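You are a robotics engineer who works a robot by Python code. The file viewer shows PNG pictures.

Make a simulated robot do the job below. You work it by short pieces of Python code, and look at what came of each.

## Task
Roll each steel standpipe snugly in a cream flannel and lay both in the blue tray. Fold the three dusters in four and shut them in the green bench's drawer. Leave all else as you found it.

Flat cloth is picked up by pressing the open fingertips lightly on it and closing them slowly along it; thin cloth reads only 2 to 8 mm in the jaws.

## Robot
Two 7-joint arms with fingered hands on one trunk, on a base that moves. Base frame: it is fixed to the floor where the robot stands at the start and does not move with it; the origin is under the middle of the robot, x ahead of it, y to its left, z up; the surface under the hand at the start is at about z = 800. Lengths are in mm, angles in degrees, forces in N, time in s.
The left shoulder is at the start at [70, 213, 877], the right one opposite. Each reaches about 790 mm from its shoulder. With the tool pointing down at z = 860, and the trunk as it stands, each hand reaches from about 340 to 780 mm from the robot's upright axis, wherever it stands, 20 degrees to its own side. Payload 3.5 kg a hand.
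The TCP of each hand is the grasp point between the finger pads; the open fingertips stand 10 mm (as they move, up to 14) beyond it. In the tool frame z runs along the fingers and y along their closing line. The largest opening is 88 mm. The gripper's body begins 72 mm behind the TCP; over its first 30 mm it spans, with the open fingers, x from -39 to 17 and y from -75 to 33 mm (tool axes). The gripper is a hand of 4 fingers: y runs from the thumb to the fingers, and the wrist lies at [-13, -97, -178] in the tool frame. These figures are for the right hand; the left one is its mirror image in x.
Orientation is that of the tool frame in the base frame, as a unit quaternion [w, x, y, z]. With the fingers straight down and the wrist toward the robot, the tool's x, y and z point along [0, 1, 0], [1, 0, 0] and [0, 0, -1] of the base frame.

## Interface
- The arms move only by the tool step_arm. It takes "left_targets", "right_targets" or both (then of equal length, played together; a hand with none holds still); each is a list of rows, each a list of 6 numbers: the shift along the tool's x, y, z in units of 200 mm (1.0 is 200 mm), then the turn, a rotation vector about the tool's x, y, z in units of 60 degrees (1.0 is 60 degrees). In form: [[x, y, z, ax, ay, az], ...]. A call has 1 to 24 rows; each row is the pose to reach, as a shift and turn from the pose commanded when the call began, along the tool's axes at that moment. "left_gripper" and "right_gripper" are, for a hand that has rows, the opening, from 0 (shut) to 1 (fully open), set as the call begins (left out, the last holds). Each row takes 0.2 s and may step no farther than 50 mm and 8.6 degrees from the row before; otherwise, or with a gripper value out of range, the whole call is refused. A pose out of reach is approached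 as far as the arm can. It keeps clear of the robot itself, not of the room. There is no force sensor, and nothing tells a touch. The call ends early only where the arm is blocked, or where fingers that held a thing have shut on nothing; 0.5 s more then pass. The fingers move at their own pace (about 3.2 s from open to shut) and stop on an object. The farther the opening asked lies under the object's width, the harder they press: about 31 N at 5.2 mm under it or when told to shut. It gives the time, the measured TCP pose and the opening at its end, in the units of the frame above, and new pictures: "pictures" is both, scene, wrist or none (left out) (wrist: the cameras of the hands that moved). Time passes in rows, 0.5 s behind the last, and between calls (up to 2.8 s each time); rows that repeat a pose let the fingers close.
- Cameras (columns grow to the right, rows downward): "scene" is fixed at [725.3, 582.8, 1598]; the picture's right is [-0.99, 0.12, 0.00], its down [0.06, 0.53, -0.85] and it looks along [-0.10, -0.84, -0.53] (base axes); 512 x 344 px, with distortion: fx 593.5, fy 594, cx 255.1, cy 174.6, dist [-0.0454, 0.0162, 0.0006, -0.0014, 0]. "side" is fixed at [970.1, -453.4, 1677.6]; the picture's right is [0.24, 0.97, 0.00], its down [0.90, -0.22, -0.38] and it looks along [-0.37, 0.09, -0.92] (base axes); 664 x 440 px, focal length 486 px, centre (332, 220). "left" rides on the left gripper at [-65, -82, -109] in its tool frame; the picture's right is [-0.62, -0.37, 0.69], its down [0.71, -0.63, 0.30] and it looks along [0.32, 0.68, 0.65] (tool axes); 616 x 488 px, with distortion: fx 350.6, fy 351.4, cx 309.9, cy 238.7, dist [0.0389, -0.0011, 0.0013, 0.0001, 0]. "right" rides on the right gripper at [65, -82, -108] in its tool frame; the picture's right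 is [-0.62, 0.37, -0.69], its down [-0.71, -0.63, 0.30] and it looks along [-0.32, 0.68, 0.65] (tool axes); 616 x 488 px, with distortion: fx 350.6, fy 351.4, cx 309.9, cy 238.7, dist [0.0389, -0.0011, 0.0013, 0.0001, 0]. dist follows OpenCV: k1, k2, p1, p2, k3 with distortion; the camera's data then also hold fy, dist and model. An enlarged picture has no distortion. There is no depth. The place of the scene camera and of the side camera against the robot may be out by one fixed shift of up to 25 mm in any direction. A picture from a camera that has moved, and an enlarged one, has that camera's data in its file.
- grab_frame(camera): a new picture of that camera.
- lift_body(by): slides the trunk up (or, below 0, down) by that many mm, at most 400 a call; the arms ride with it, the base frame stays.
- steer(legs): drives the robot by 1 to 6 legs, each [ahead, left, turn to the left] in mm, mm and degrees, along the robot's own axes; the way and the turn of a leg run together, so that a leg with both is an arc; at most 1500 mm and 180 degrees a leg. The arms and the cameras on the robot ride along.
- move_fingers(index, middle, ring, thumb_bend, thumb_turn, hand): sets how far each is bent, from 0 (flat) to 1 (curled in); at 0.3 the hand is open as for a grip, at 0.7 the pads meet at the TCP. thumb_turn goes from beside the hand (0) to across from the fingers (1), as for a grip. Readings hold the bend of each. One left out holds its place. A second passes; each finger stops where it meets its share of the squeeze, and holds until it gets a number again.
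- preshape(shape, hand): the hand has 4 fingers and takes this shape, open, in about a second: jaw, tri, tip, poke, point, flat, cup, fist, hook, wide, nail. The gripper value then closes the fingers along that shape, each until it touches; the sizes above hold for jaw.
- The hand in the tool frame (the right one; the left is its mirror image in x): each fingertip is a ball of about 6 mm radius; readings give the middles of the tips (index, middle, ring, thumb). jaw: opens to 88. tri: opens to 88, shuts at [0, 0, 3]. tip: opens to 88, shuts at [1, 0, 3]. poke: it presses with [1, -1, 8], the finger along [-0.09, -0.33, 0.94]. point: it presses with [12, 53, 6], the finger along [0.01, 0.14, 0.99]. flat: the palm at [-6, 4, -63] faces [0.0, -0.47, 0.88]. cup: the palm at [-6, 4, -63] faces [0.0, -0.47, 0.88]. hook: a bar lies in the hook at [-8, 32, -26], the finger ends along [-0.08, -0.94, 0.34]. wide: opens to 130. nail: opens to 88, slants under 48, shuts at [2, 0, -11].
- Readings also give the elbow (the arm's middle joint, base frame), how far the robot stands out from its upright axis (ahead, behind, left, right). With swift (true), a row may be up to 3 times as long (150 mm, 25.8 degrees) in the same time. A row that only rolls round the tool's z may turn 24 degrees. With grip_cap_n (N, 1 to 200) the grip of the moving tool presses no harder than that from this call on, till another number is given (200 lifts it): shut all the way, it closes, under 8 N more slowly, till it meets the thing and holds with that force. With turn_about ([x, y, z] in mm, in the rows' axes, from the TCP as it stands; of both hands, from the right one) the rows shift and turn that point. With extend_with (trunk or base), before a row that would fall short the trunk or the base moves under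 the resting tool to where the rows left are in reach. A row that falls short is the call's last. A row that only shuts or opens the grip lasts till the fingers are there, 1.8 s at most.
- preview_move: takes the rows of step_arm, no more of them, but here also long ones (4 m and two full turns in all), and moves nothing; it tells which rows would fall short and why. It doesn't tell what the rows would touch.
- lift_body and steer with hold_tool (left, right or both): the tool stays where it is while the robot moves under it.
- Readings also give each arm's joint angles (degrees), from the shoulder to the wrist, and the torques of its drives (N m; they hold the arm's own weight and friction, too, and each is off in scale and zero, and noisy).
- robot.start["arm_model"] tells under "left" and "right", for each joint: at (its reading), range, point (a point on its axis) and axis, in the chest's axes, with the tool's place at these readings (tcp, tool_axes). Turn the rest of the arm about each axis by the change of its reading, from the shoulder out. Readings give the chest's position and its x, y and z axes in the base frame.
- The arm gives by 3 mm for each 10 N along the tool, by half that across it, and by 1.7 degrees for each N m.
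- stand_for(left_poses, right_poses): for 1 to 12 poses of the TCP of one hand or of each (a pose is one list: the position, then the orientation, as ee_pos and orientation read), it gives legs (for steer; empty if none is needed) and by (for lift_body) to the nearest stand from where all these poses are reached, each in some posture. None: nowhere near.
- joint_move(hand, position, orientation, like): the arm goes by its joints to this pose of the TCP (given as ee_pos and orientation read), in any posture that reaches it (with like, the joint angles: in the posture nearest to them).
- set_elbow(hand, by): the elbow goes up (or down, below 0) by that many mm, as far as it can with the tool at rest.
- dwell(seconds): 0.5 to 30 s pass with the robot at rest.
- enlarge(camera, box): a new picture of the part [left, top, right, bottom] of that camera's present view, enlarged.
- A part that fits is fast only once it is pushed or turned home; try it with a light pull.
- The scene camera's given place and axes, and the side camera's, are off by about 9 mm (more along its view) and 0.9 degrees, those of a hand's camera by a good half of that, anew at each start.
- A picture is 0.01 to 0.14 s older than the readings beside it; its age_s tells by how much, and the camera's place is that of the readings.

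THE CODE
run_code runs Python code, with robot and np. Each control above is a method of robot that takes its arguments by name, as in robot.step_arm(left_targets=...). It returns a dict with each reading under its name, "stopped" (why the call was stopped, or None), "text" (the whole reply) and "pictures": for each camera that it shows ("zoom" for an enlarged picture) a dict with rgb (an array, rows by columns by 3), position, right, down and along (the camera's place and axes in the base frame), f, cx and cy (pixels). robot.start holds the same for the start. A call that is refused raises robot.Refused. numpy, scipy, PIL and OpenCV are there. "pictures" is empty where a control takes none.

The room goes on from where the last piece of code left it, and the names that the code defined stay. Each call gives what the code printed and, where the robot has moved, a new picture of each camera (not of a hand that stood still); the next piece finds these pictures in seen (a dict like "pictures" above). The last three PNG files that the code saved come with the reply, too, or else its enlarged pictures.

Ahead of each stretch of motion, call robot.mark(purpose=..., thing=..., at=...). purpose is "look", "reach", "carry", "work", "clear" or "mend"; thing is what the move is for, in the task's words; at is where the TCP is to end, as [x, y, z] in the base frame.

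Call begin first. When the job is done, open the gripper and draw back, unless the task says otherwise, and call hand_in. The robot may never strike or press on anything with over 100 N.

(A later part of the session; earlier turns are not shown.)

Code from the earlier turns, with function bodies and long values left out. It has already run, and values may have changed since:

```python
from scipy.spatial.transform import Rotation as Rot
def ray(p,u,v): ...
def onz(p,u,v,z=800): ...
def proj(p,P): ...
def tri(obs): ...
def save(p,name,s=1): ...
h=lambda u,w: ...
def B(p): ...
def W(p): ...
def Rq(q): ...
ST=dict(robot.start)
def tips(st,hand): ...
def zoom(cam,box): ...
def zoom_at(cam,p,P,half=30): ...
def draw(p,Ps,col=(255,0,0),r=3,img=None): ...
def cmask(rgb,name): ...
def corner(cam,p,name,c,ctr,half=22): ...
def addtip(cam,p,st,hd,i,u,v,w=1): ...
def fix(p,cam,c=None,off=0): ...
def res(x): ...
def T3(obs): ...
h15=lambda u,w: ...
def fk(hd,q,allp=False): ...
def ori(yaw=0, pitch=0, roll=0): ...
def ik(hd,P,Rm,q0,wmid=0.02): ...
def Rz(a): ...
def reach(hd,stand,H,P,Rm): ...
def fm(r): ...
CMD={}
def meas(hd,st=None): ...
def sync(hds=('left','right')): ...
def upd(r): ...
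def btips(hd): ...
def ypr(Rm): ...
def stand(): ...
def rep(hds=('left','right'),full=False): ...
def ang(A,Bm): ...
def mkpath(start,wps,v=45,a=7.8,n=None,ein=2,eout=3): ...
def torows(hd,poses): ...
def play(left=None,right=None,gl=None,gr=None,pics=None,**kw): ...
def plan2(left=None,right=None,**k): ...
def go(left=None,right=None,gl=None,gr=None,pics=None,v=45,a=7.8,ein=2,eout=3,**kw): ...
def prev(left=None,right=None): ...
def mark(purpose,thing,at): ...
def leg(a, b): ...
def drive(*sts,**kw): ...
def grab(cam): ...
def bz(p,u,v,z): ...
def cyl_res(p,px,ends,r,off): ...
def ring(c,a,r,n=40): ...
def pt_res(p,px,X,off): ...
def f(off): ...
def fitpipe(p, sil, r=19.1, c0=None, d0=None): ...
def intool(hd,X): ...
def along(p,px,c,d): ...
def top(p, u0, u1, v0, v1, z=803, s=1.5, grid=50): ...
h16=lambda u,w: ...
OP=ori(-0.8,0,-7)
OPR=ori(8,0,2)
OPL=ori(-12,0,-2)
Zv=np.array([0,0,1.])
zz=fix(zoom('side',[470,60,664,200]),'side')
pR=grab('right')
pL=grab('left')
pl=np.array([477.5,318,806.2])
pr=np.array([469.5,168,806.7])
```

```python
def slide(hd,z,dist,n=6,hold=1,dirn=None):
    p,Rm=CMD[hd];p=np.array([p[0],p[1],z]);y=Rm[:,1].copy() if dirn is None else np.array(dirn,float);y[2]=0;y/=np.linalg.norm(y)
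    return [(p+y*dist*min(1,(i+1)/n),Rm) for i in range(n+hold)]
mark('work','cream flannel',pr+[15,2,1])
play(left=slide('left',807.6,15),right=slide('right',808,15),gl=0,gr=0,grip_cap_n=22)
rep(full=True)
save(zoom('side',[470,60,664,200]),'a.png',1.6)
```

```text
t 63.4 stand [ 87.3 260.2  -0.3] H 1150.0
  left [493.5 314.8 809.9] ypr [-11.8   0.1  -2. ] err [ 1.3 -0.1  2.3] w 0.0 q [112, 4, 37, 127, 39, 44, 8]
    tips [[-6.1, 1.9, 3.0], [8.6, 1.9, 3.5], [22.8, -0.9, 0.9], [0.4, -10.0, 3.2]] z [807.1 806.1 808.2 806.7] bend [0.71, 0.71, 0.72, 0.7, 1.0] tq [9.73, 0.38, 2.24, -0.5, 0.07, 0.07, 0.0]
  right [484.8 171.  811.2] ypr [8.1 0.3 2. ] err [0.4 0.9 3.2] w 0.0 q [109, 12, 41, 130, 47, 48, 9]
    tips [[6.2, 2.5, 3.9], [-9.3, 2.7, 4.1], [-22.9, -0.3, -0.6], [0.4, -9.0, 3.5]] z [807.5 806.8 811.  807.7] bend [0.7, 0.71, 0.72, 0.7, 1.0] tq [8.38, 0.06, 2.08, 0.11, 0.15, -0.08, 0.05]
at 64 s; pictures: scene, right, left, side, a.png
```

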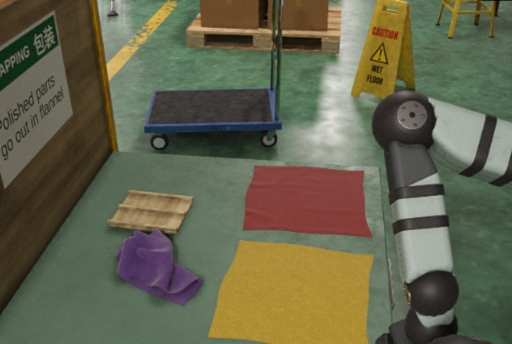

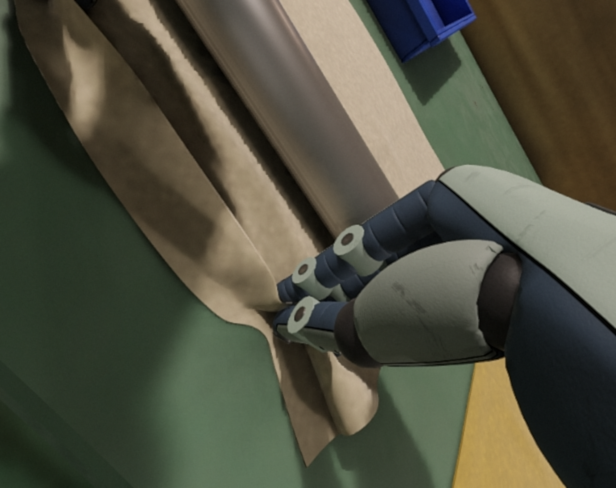

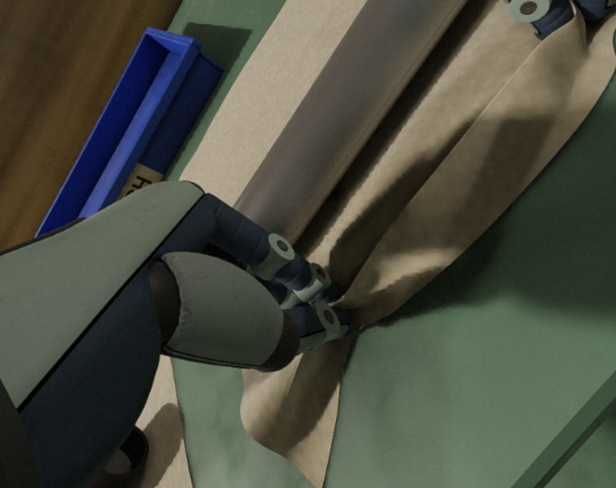

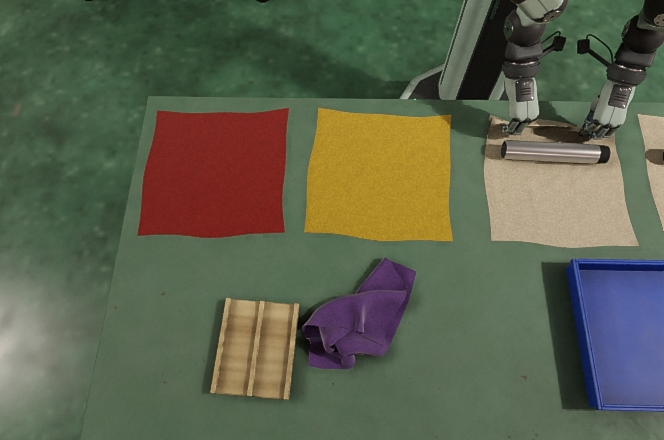

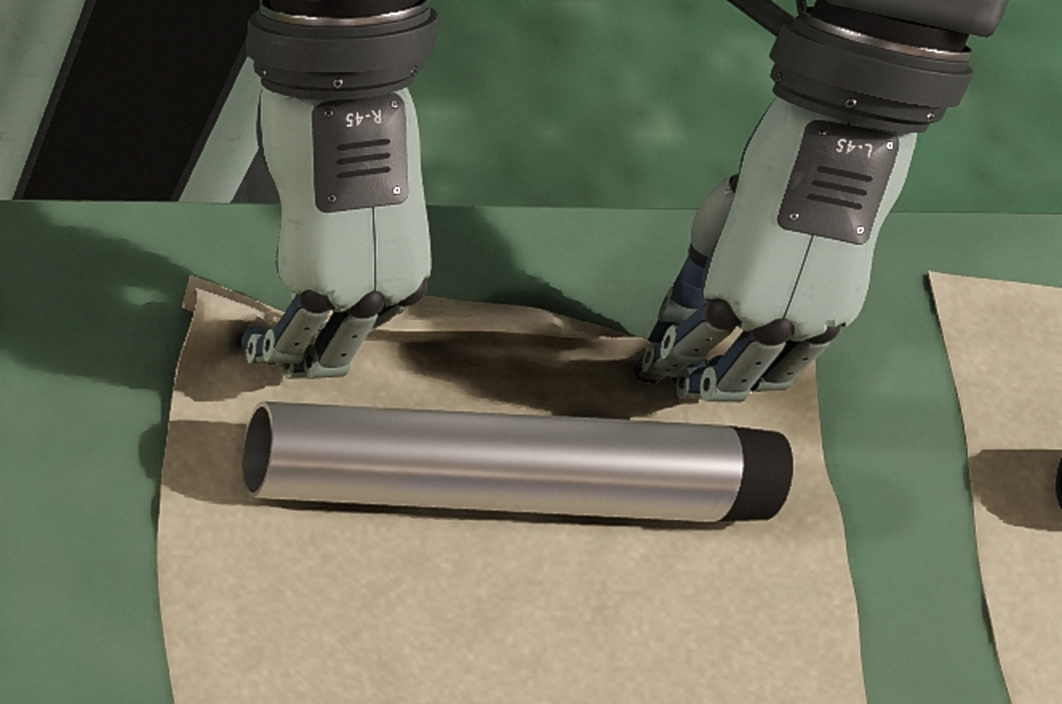

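```python
PIN=np.array([0,-4,3.5])
def flap(hd,uc,zc,yaw,roll,pts_):
    v=meas(hd)[0][1]+ (meas(hd)[1]@PIN)[1]; out=[]
    for du,dz,pt in pts_:
        Rm=Rot.from_euler('y',-pt,degrees=True).as_matrix()@ori(yaw,0,roll); out.append((np.array([uc+du,v,zc+dz])-Rm@PIN,Rm))
    return out
FP=[(-57,2,0),(-45,20,-4),(-25,33,-12),(-5,33.5,-21),(8,31,-27),(17,28,-30)]
wl=flap('left',550,819.5,-12,-2,FP);wr=flap('right',544.5,820,8,2,FP)
print(ypr(wl[-1][1]),wl[-1][0],wr[-1][0]);prev(left=wl,right=wr)
mark('work','cream flannel',wr[-1][0])
go(left=wl,right=wr,v=11,a=4,ein=1,eout=3)
rep(full=True)
save(zoom('side',[470,60,664,200]),'a.png',1.6)
```

```text
[-13.8 -29.3  -8.8] [572.2 314.8 848.6] [566.7 171.  849. ]
every row is in reach
left fingertips at the last pose, as now bent (base frame): [[631.0, 153.0, 844.0], [635.0, 168.0, 846.0], [641.0, 180.0, 845.0], [626.0, 162.0, 849.0]]
right fingertips at the last pose, as now bent (base frame): [[592.0, 27.0, 847.0], [591.0, 11.0, 843.0], [587.0, -2.0, 847.0], [584.0, 20.0, 850.0]]
t 67.0 stand [ 87.3 260.2  -0.3] H 1149.7
  left [572.7 314.7 847.8] ypr [-13.6 -29.1  -8.8] err [ 0.5 -0.  -0.8] w 0.0 q [115, 9, 39, 92, 32, -18, -14]
    tips [[-5.0, 1.8, 4.2], [7.8, -1.8, 3.0], [23.0, -1.9, 1.4], [-0.2, -7.8, 2.6]] z [844.  845.  844.4 849.4] bend [0.7, 0.72, 0.72, 0.69, 1.0] tq [14.6, 0.62, 4.06, -3.19, -0.42, -0.01, -0.03]
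  right [566.6 171.9 849.4] ypr [  9.3 -29.6   6.5] err [-0.1  0.9  0.4] w 0.0 q [113, 14, 45, 93, 42, -15, -16]
    tips [[6.2, 2.1, 2.9], [-10.4, 3.0, 3.4], [-22.9, -0.3, -0.6], [-1.8, -5.5, 3.3]] z [846.5 844.  847.8 849.1] bend [0.7, 0.7, 0.72, 0.7, 1.0] tq [13.37, 0.22, 4.08, -2.12, -0.18, 0.21, 0.06]
at 67 s; pictures: scene, right, left, side, a.png
```

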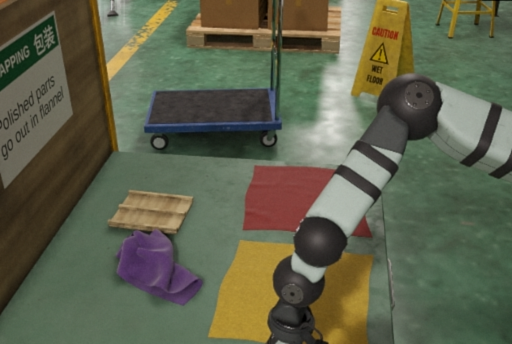

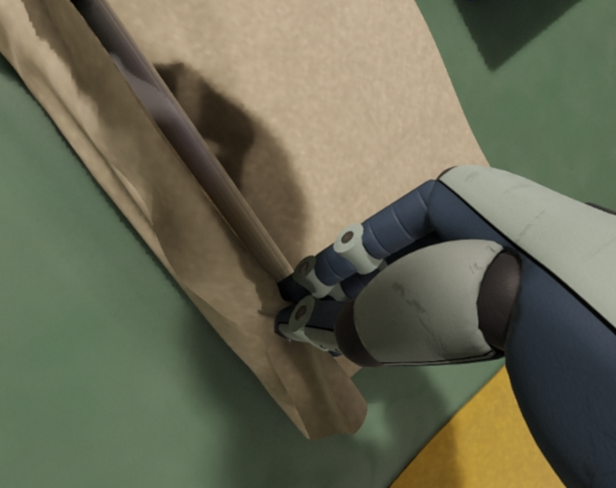

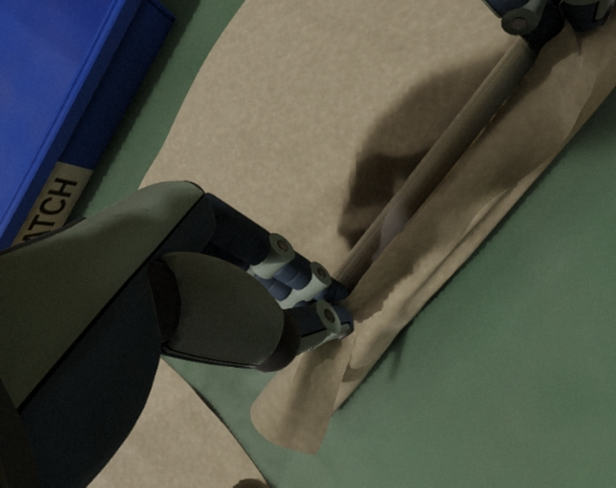

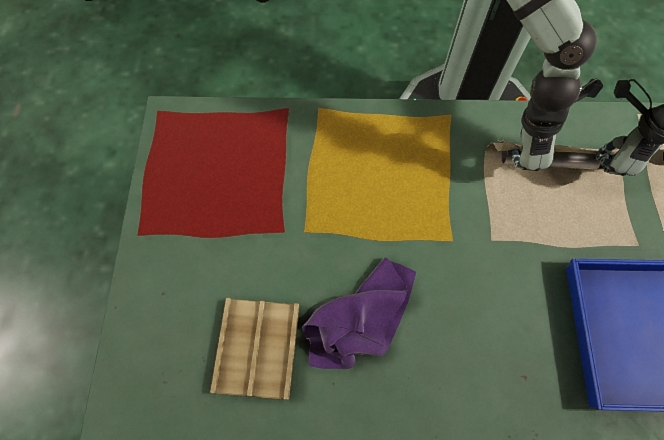

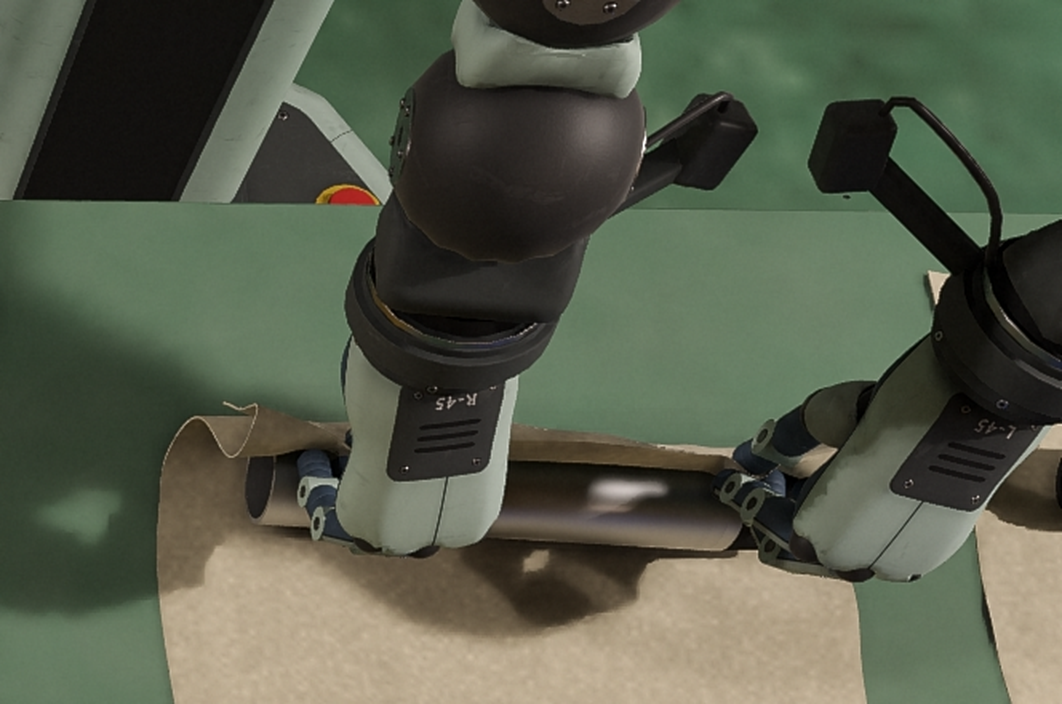

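```python
def sweep(hd,uc,zc,yaw,roll,T,PT,wmax=60):
    v=btips(hd)[3][1];out=[]
    for i,((du,dz),pt) in enumerate(zip(T,PT)):
        Rm=Rot.from_euler('y',-pt,degrees=True).as_matrix()@ori(yaw,0,roll);w=min(wmax,5.5*(i+1))
        out.append((np.array([uc+du,v,zc+dz])-Rm@np.array([0,-6.5-w/2,2.8]),Rm))
    return out
print(btips('left'),btips('right'))
T=[(2,30),(4.5,30),(7,29.5),(10,29),(13.5,28.5),(17,27.5),(21,26),(25,24),(29,21),(33,18),(36,15),(38,13)]
PT=[-28,-25,-21,-17,-13,-9,-5,-1,2,4,5,5]
sl=sweep('left',561.5,819.5,-12,-2,T,PT);sr=sweep('right',556,820,8,2,T,PT)
mark('work','cream flannel',sr[-1][0])
play(left=sl,right=sr,gl=60,gr=60)
rep(full=True)
save(zoom('side',[470,90,664,230]),'a.png',1.6)
```

```text
[[571.3 309.3 844. ]
 [570.9 322.6 845. ]
 [574.1 337.6 844.4]
 [564.7 316.  849.4]] [[566.3 178.5 846.5]
 [568.5 162.2 844. ]
 [569.  149.2 847.8]
 [560.4 169.5 849.1]]
t 70.1 stand [ 87.3 260.2  -0.3] H 1148.6
  left [635.2 308.9 837.9] ypr [-12.    5.1  -0.7] err [ 0.3  0.3 -0.5] w 58.7 q [113, 8, 36, 102, 26, 28, -13]
    tips [[-5.4, 36.7, 2.6], [8.8, 35.7, 2.6], [23.0, 36.2, 0.6], [0.3, -37.1, 2.4]] z [838.6 838.4 840.2 832.2] bend [0.43, 0.43, 0.43, 0.44, 0.99] tq [14.36, 0.66, 4.4, -2.57, -0.29, 0.51, 0.07]
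  right [629.1 174.8 839.8] ypr [8.  4.9 1.2] err [-0.7  0.3  0.9] w 61.2 q [111, 16, 41, 105, 33, 31, -16]
    tips [[5.4, 36.4, 2.0], [-8.6, 35.8, 3.0], [-23.0, 35.6, 1.4], [-0.2, -36.8, 3.1]] z [841.  839.7 841.  833.6] bend [0.43, 0.43, 0.43, 0.42, 0.99] tq [12.31, -0.2, 4.14, -2.0, -0.42, 0.56, 0.04]
at 70 s; pictures: scene, right, left, side, a.png
```

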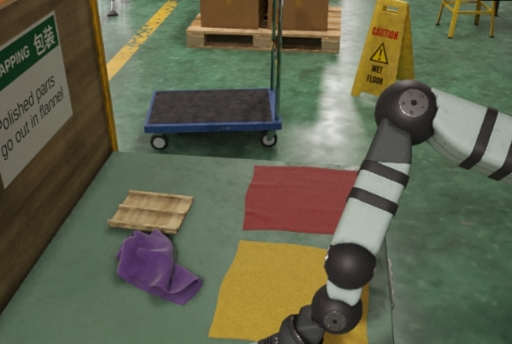

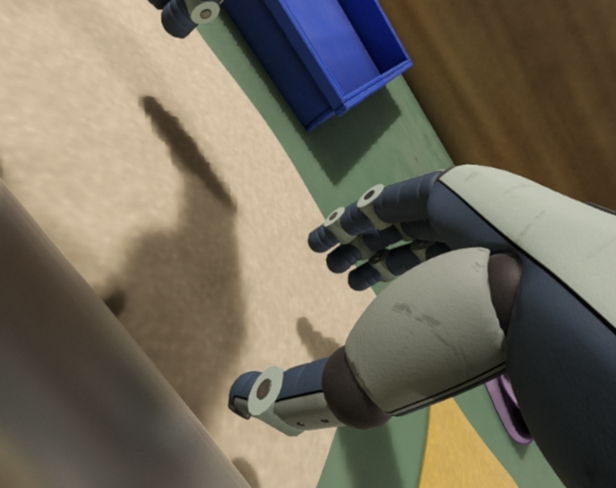

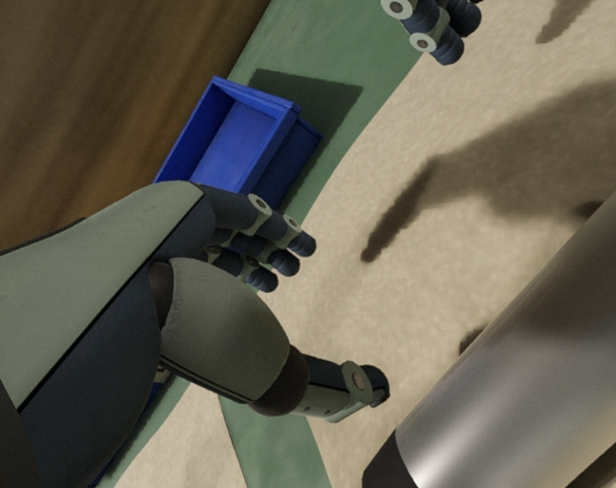

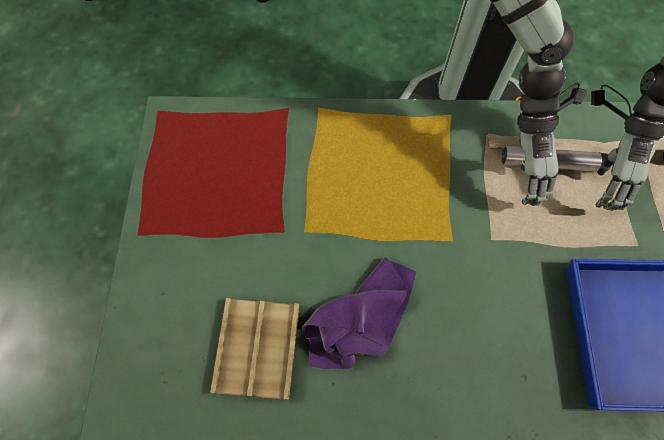

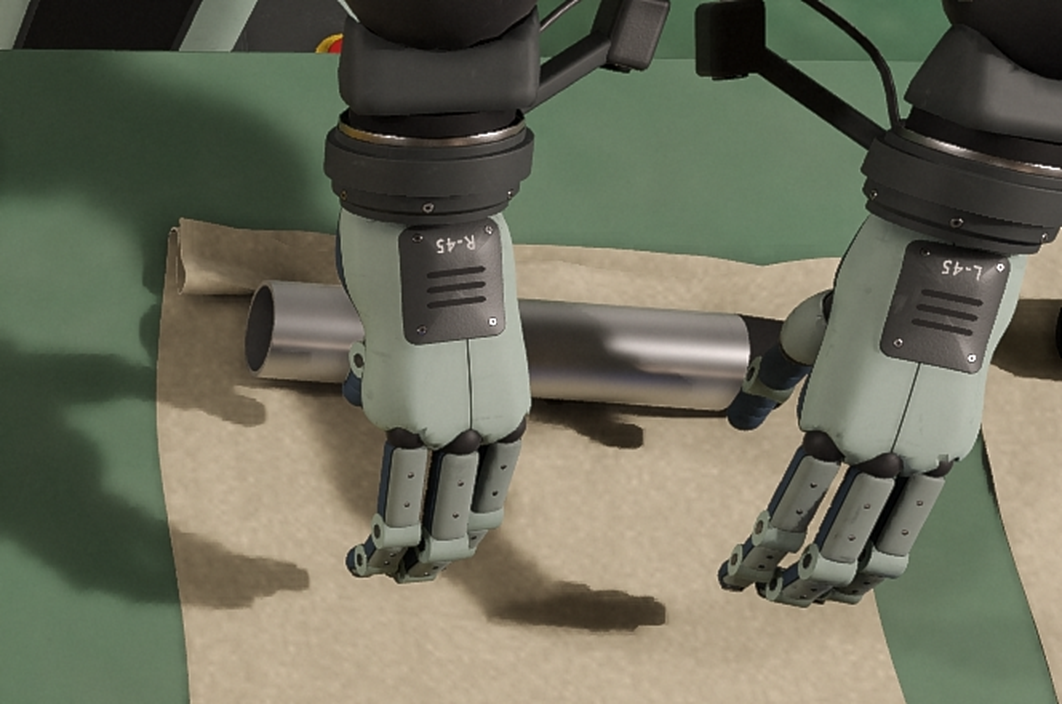

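```python
z=fix(zoom('side',[478,122,538,172]),'side');save(z,'a.png',1.6)
zz=fix(zoom('side',[470,95,664,265]),'side')
save(top(zz,440,640,80,420,806,s=3,grid=20),'b.png')
```

```text
at 70 s; pictures: a.png, b.png
```

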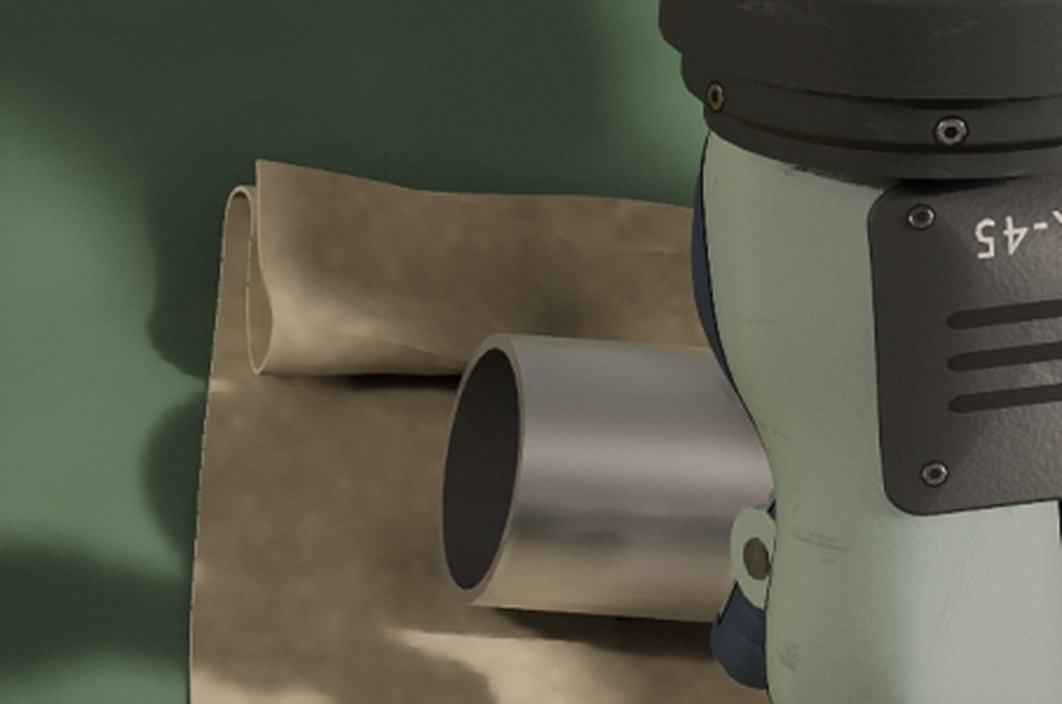

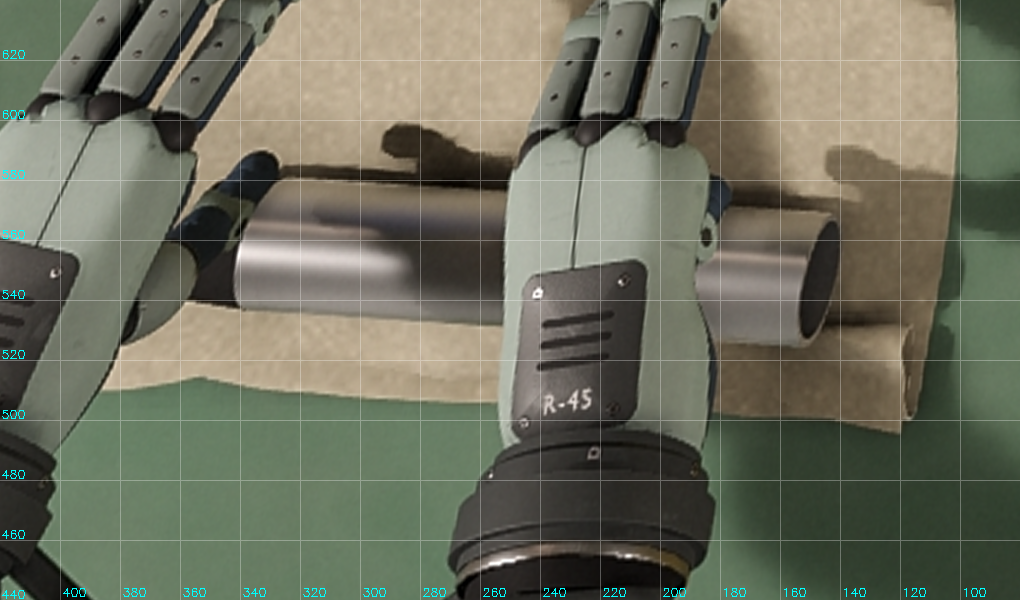

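```python
def pori(yaw,pt,roll=0): return Rot.from_euler('y',-pt,degrees=True).as_matrix()@ori(yaw,0,roll)
TH0=np.array([0,-8.5,3.])
def at(P,Rm,off): return (np.array(P,float)-Rm@np.array(off,float),Rm)
mark('mend','cream flannel',[524,170,818])
upd(robot.lift_body(by=50,hold_tool='both'));sync()
ML,MR=pori(-12,22,-2),pori(8,22,2)
wl=[([628,309,862],pori(-12,8,-2)),([560,314,878],pori(-12,18,-2)),at([516,318,850],ML,TH0),at([519,318,819],ML,TH0)]
wr=[([622,174,864],pori(8,8,2)),([554,172,878],pori(8,18,2)),at([510,168,850],MR,TH0),at([513,168,819],MR,TH0)]
prev(left=wl+[at([450,318,806],ML,TH0)],right=wr+[at([444,168,806],MR,TH0)])
go(left=wl,right=wr,gl=0,gr=0,v=22,a=5)
rep(full=True);print(btips('left'),btips('right'))
save(zoom('side',[470,90,664,230]),'a.png',1.6)
```

```text
every row is in reach
left fingertips at the last pose, as now bent (base frame): [[551.0, 169.0, 823.0], [557.0, 181.0, 824.0], [562.0, 194.0, 827.0], [492.0, 205.0, 798.0]]
right fingertips at the last pose, as now bent (base frame): [[514.0, 49.0, 823.0], [512.0, 35.0, 823.0], [510.0, 21.0, 826.0], [446.0, 51.0, 796.0]]
t 74.8 stand [ 87.3 260.2  -0.3] H 1199.0
  left [525.8 316.8 825.7] ypr [-13.   21.2   2.8] err [0.2 0.5 0.8] w 0.0 q [91, 2, 40, 118, 65, 77, 21]
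    tips [[-6.2, 3.0, 4.7], [9.1, 1.6, 2.2], [22.6, 3.2, 0.5], [-0.3, -4.8, 2.0]] z [822.1 824.6 827.4 822.1] bend [0.7, 0.71, 0.71, 0.71, 1.0] tq [11.87, -0.09, 3.88, 0.59, 0.33, 0.75, 0.07]
  right [519.6 167.9 825.6] ypr [ 8.5 21.4 -0.9] err [-0.  -1.2  0.7] w 0.0 q [88, 11, 44, 120, 67, 81, 19]
    tips [[5.4, -0.2, 2.5], [-8.0, 0.1, 2.9], [-23.3, 1.8, 0.8], [-0.6, -5.7, 2.9]] z [823.1 823.1 825.9 820.8] bend [0.7, 0.71, 0.71, 0.7, 1.0] tq [10.91, -0.11, 3.22, 1.07, 0.23, 0.64, 0.07]
[[528.9 310.  822.1]
 [530.  325.3 824.6]
 [533.6 338.2 827.4]
 [522.1 317.5 822.1]] [[519.6 173.3 823.1]
 [521.9 160.1 823.1]
 [524.9 145.1 825.9]
 [515.5 166.6 820.8]]
at 75 s; pictures: scene, right, left, side, a.png
```

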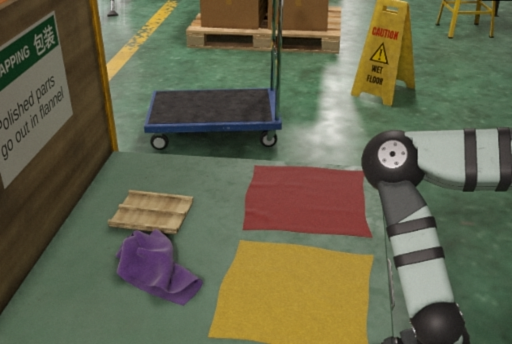

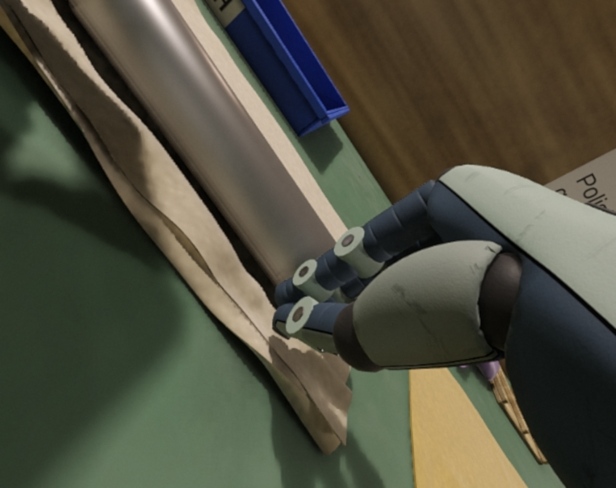

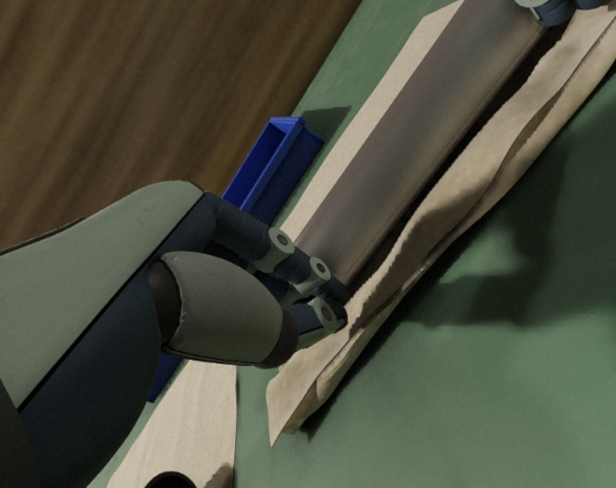

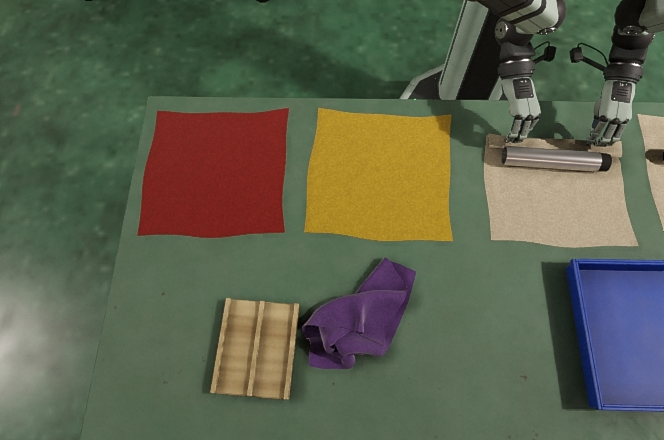

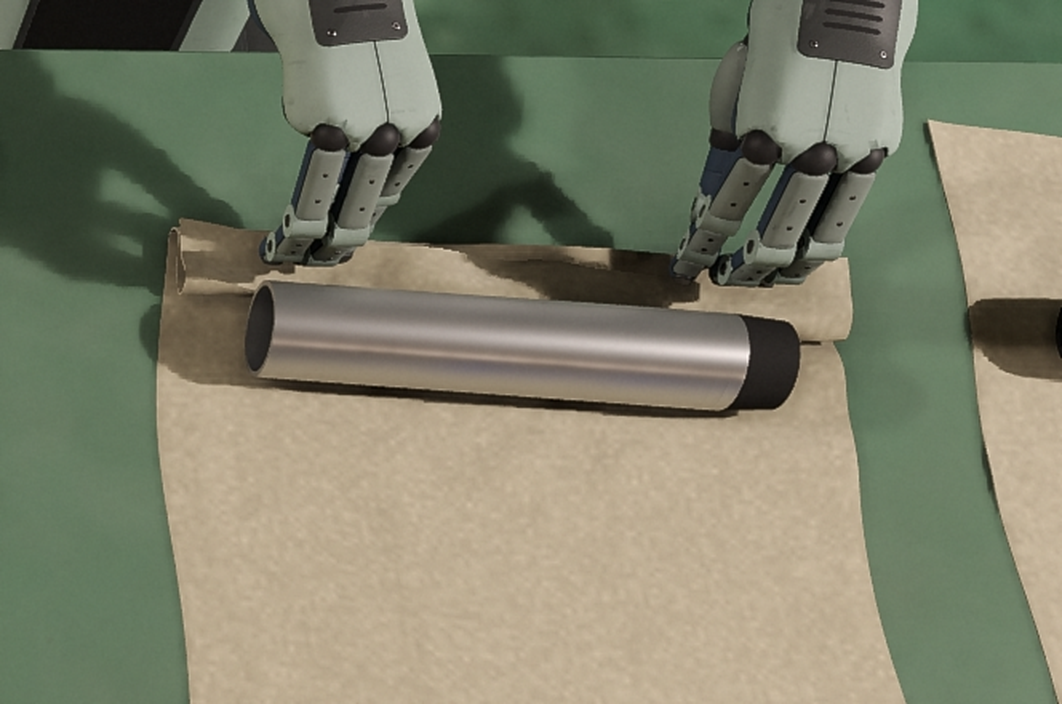

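```python
zr=fix(zoom('right',[130,170,400,460]),'right');zl=fix(zoom('left',[240,170,510,460]),'left')
save(np.hstack([zl['rgb'],zr['rgb']]),'a.png')
pR=grab('right');pL=grab('left')
save(np.vstack([top(p,480,570,100,400,810,s=4,grid=10) for p in(pL,pR)]),'b.png')
```

```text
at 76 s; pictures: a.png, b.png
```

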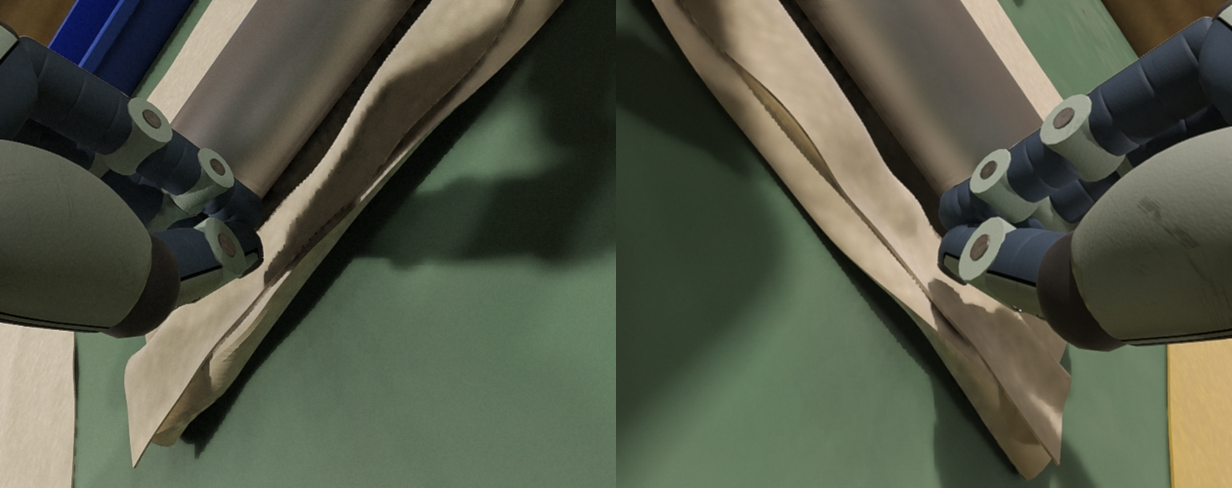

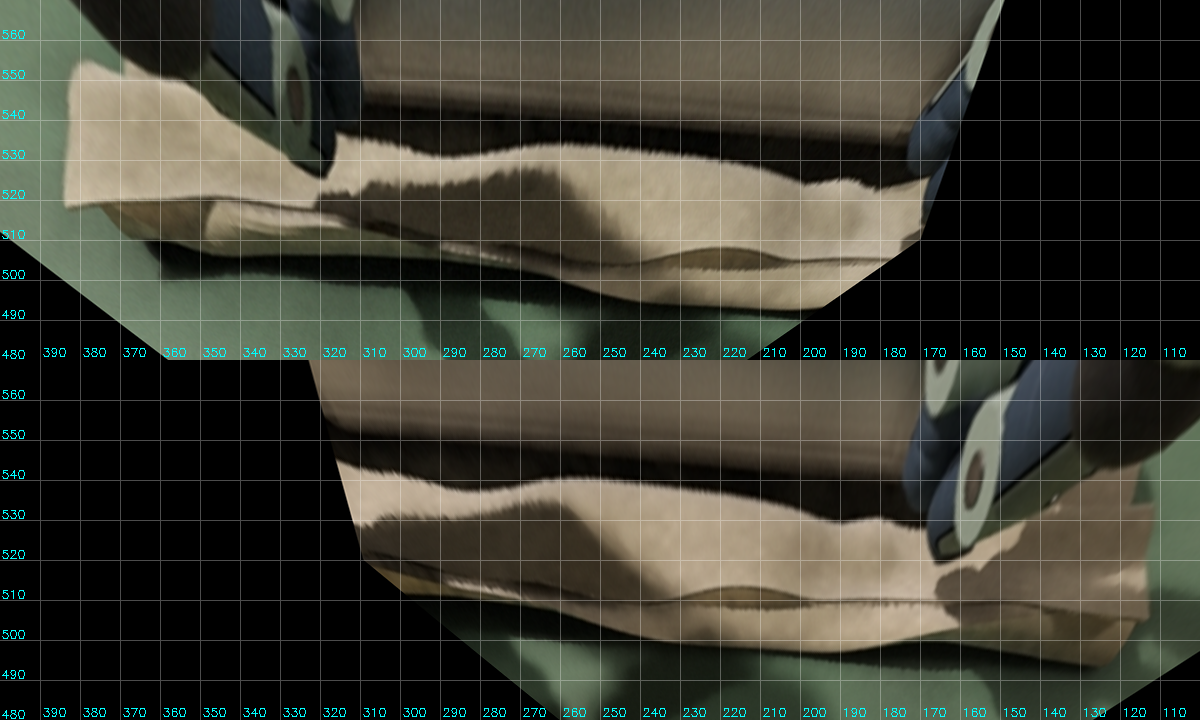

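```python
def rel(hd,d,Rm=None): return (CMD[hd][0]+np.array(d,float),CMD[hd][1] if Rm is None else Rm)
go(left=[rel('left',[3,0,-12.5])],right=[rel('right',[2,0,-11.5])],v=5,ein=0,eout=1)
rep(full=True)
save(zoom('side',[470,90,664,230]),'a.png',1.6)
```

```text
t 77.3 stand [ 87.3 260.2  -0.3] H 1199.0
  left [528.1 316.3 813.6] ypr [-12.9  21.2   2.7] err [-0.5 -0.   1.2] w 0.0 q [92, -1, 35, 115, 59, 76, 22]
    tips [[-6.4, 1.2, 2.9], [8.6, -0.9, 2.7], [22.6, -1.0, 0.4], [0.7, -1.1, 0.9]] z [811.  811.1 813.9 812.4] bend [0.71, 0.72, 0.72, 0.7, 1.0] tq [11.4, -0.23, 3.43, 0.28, 0.34, 0.7, 0.04]
  right [522.7 168.7 814.5] ypr [ 8.5 21.9 -0.9] err [ 1.  -0.3  1.1] w 0.0 q [88, 6, 39, 117, 64, 81, 22]
    tips [[5.4, -1.8, 1.6], [-7.7, -0.2, 4.8], [-22.8, -0.8, -0.2], [-2.0, -1.3, 1.1]] z [812.3 810.1 814.7 813. ] bend [0.72, 0.71, 0.72, 0.73, 1.0] tq [11.12, 0.15, 3.01, 0.89, 0.27, 0.56, 0.07]
at 78 s; pictures: scene, right, left, side, a.png
```

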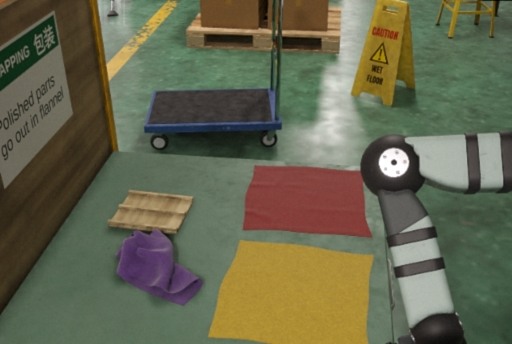

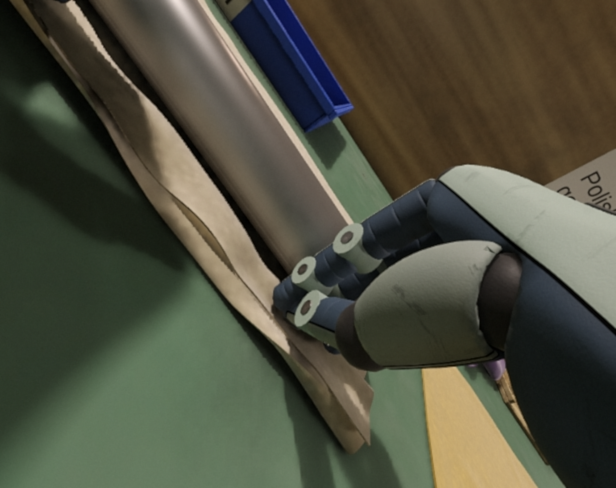

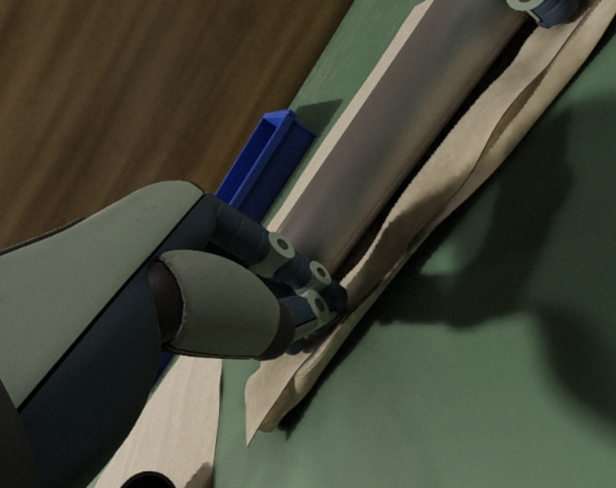

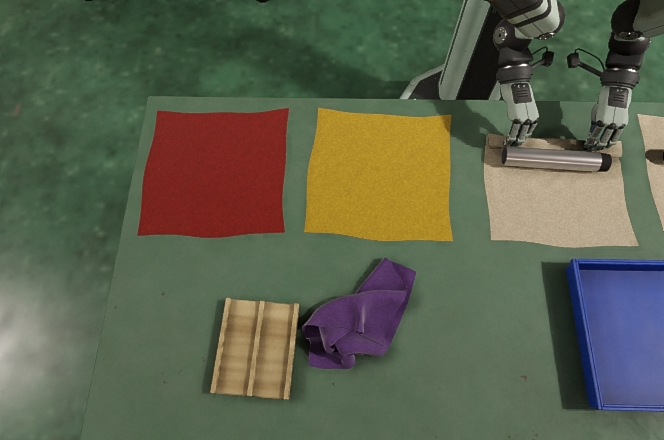

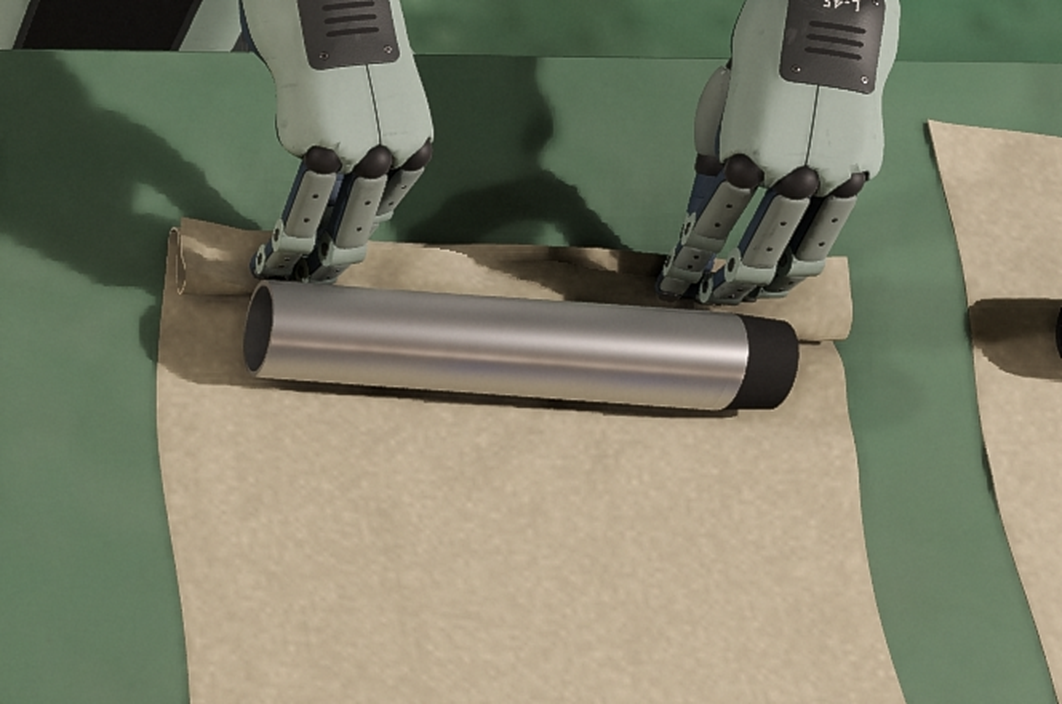

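```python
mark('mend','cream flannel',CMD['right'][0]+[-72,0,-5])
go(left=[rel('left',[-2,0,-1.2]),rel('left',[-14,0,-1.5]),rel('left',[-34,0,-4.5])],right=[rel('right',[-2,0,-1.2]),rel('right',[-14,0,-1.5]),rel('right',[-34,0,-4.5])],v=6,ein=1,eout=1)
rep(full=True)
save(zoom('side',[470,90,664,230]),'a.png',1.6)
```

```text
t 81.0 stand [ 87.3 260.2  -0.3] H 1198.7
  left [494.3 316.  809.2] ypr [-13.   21.3   2.7] err [-0.3 -0.3  1.3] w 0.0 q [78, 14, 52, 119, 68, 88, 8]
    tips [[-5.7, -0.8, 3.5], [10.1, 3.4, 3.4], [22.6, 1.3, -0.3], [2.3, -0.9, 0.7]] z [805.4 807.7 810.9 808.3] bend [0.71, 0.7, 0.71, 0.73, 1.0] tq [11.2, -1.02, 4.62, 1.86, 0.09, 0.75, 0.02]
  right [488.7 169.1 809.3] ypr [ 8.4 21.9 -0.9] err [ 1.  -0.   0.4] w 0.0 q [76, 19, 53, 121, 68, 91, 7]
    tips [[5.7, -0.5, 2.8], [-9.8, 4.4, 3.8], [-22.9, 2.3, -0.4], [-1.6, -1.1, 0.0]] z [806.4 807.6 810.9 808.9] bend [0.71, 0.7, 0.71, 0.73, 1.0] tq [10.03, 0.11, 3.52, 1.98, 0.18, 0.59, 0.06]
at 81 s; pictures: scene, right, left, side, a.png
```

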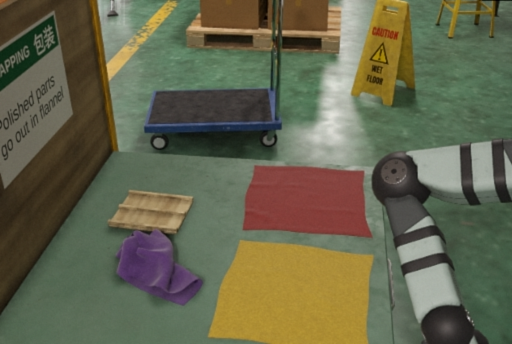

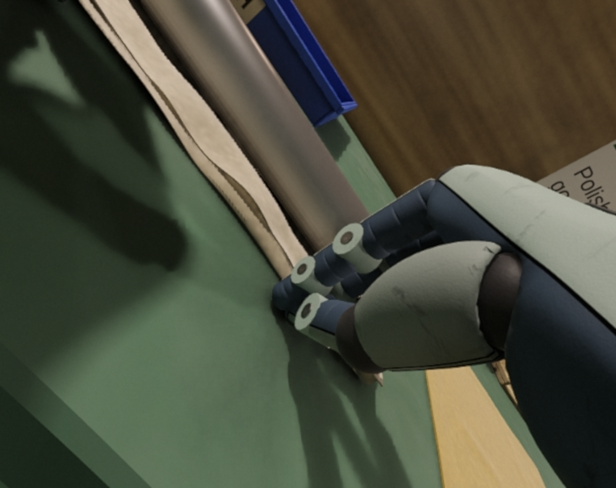

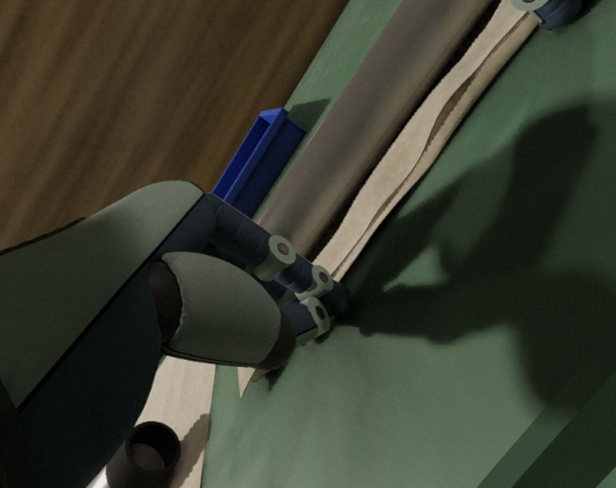

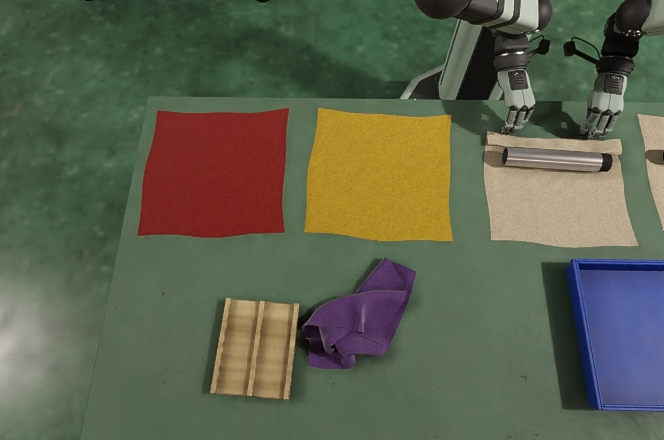

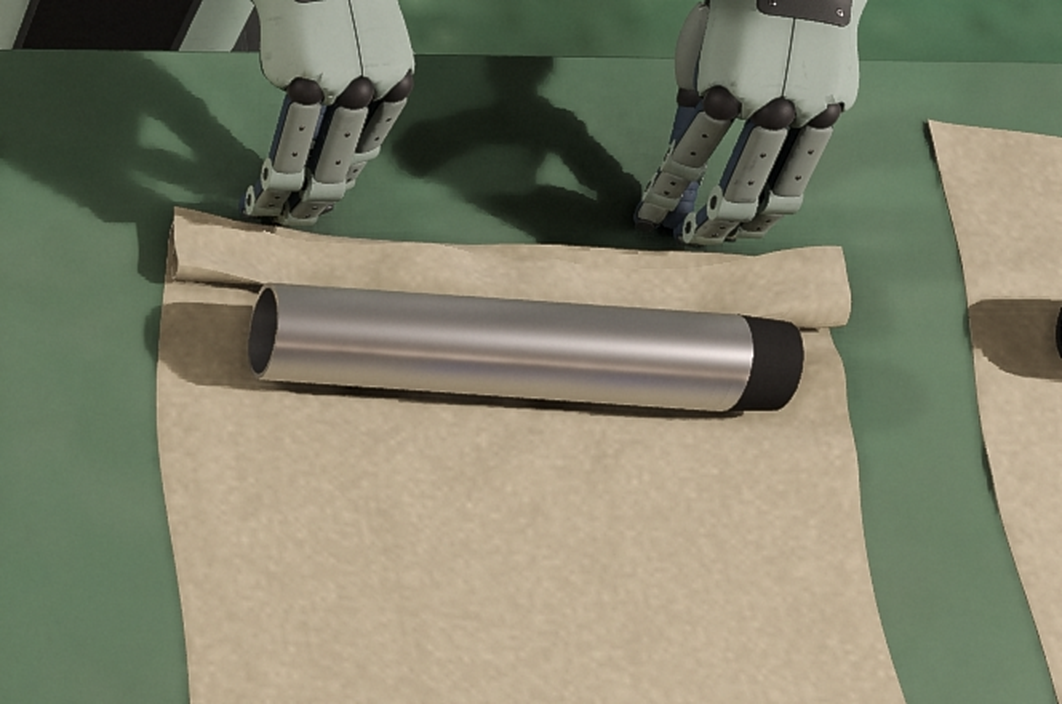

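```python
print(CMD['left'][0],CMD['right'][0])
go(left=[([500,316,823],ML),([520,316,824],ML),([528,316,817],ML),([528,316,807.3],ML)],right=[([494,169,823],MR),([513,169,824],MR),([521,169,817],MR),([521,169,807.8],MR)],v=10,ein=1,eout=2)
rep(full=True)
save(zoom('side',[470,90,664,230]),'a.png',1.6)
```

```text
[494.6 316.3 807.9] [487.7 169.1 808.9]
t 83.1 stand [ 87.3 260.2  -0.3] H 1199.3
  left [527.9 316.  809.6] ypr [-12.9  21.4   2.7] err [-0.1  0.   2.3] w 0.0 q [92, 0, 35, 115, 55, 77, 17]
    tips [[-4.2, -2.6, 2.2], [11.4, 1.7, 4.0], [22.8, -1.7, 0.0], [3.1, 0.6, -1.2]] z [806.4 807.  810.  811.1] bend [0.72, 0.71, 0.72, 0.73, 1.0] tq [10.4, 1.26, 2.9, 0.97, 0.38, 0.06, -0.04]
  right [522.3 169.1 810.6] ypr [ 8.5 22.3 -0.9] err [1.3 0.1 2.8] w 0.0 q [88, 5, 37, 116, 62, 81, 22]
    tips [[3.3, -3.6, 1.1], [-11.1, 2.0, 4.0], [-23.6, -0.6, -0.3], [-3.8, 0.2, 0.7]] z [808.2 807.8 811.  810.1] bend [0.72, 0.7, 0.72, 0.72, 1.0] tq [9.18, 0.21, 1.59, 1.02, 0.17, -0.43, 0.08]
at 84 s; pictures: scene, right, left, side, a.png
```

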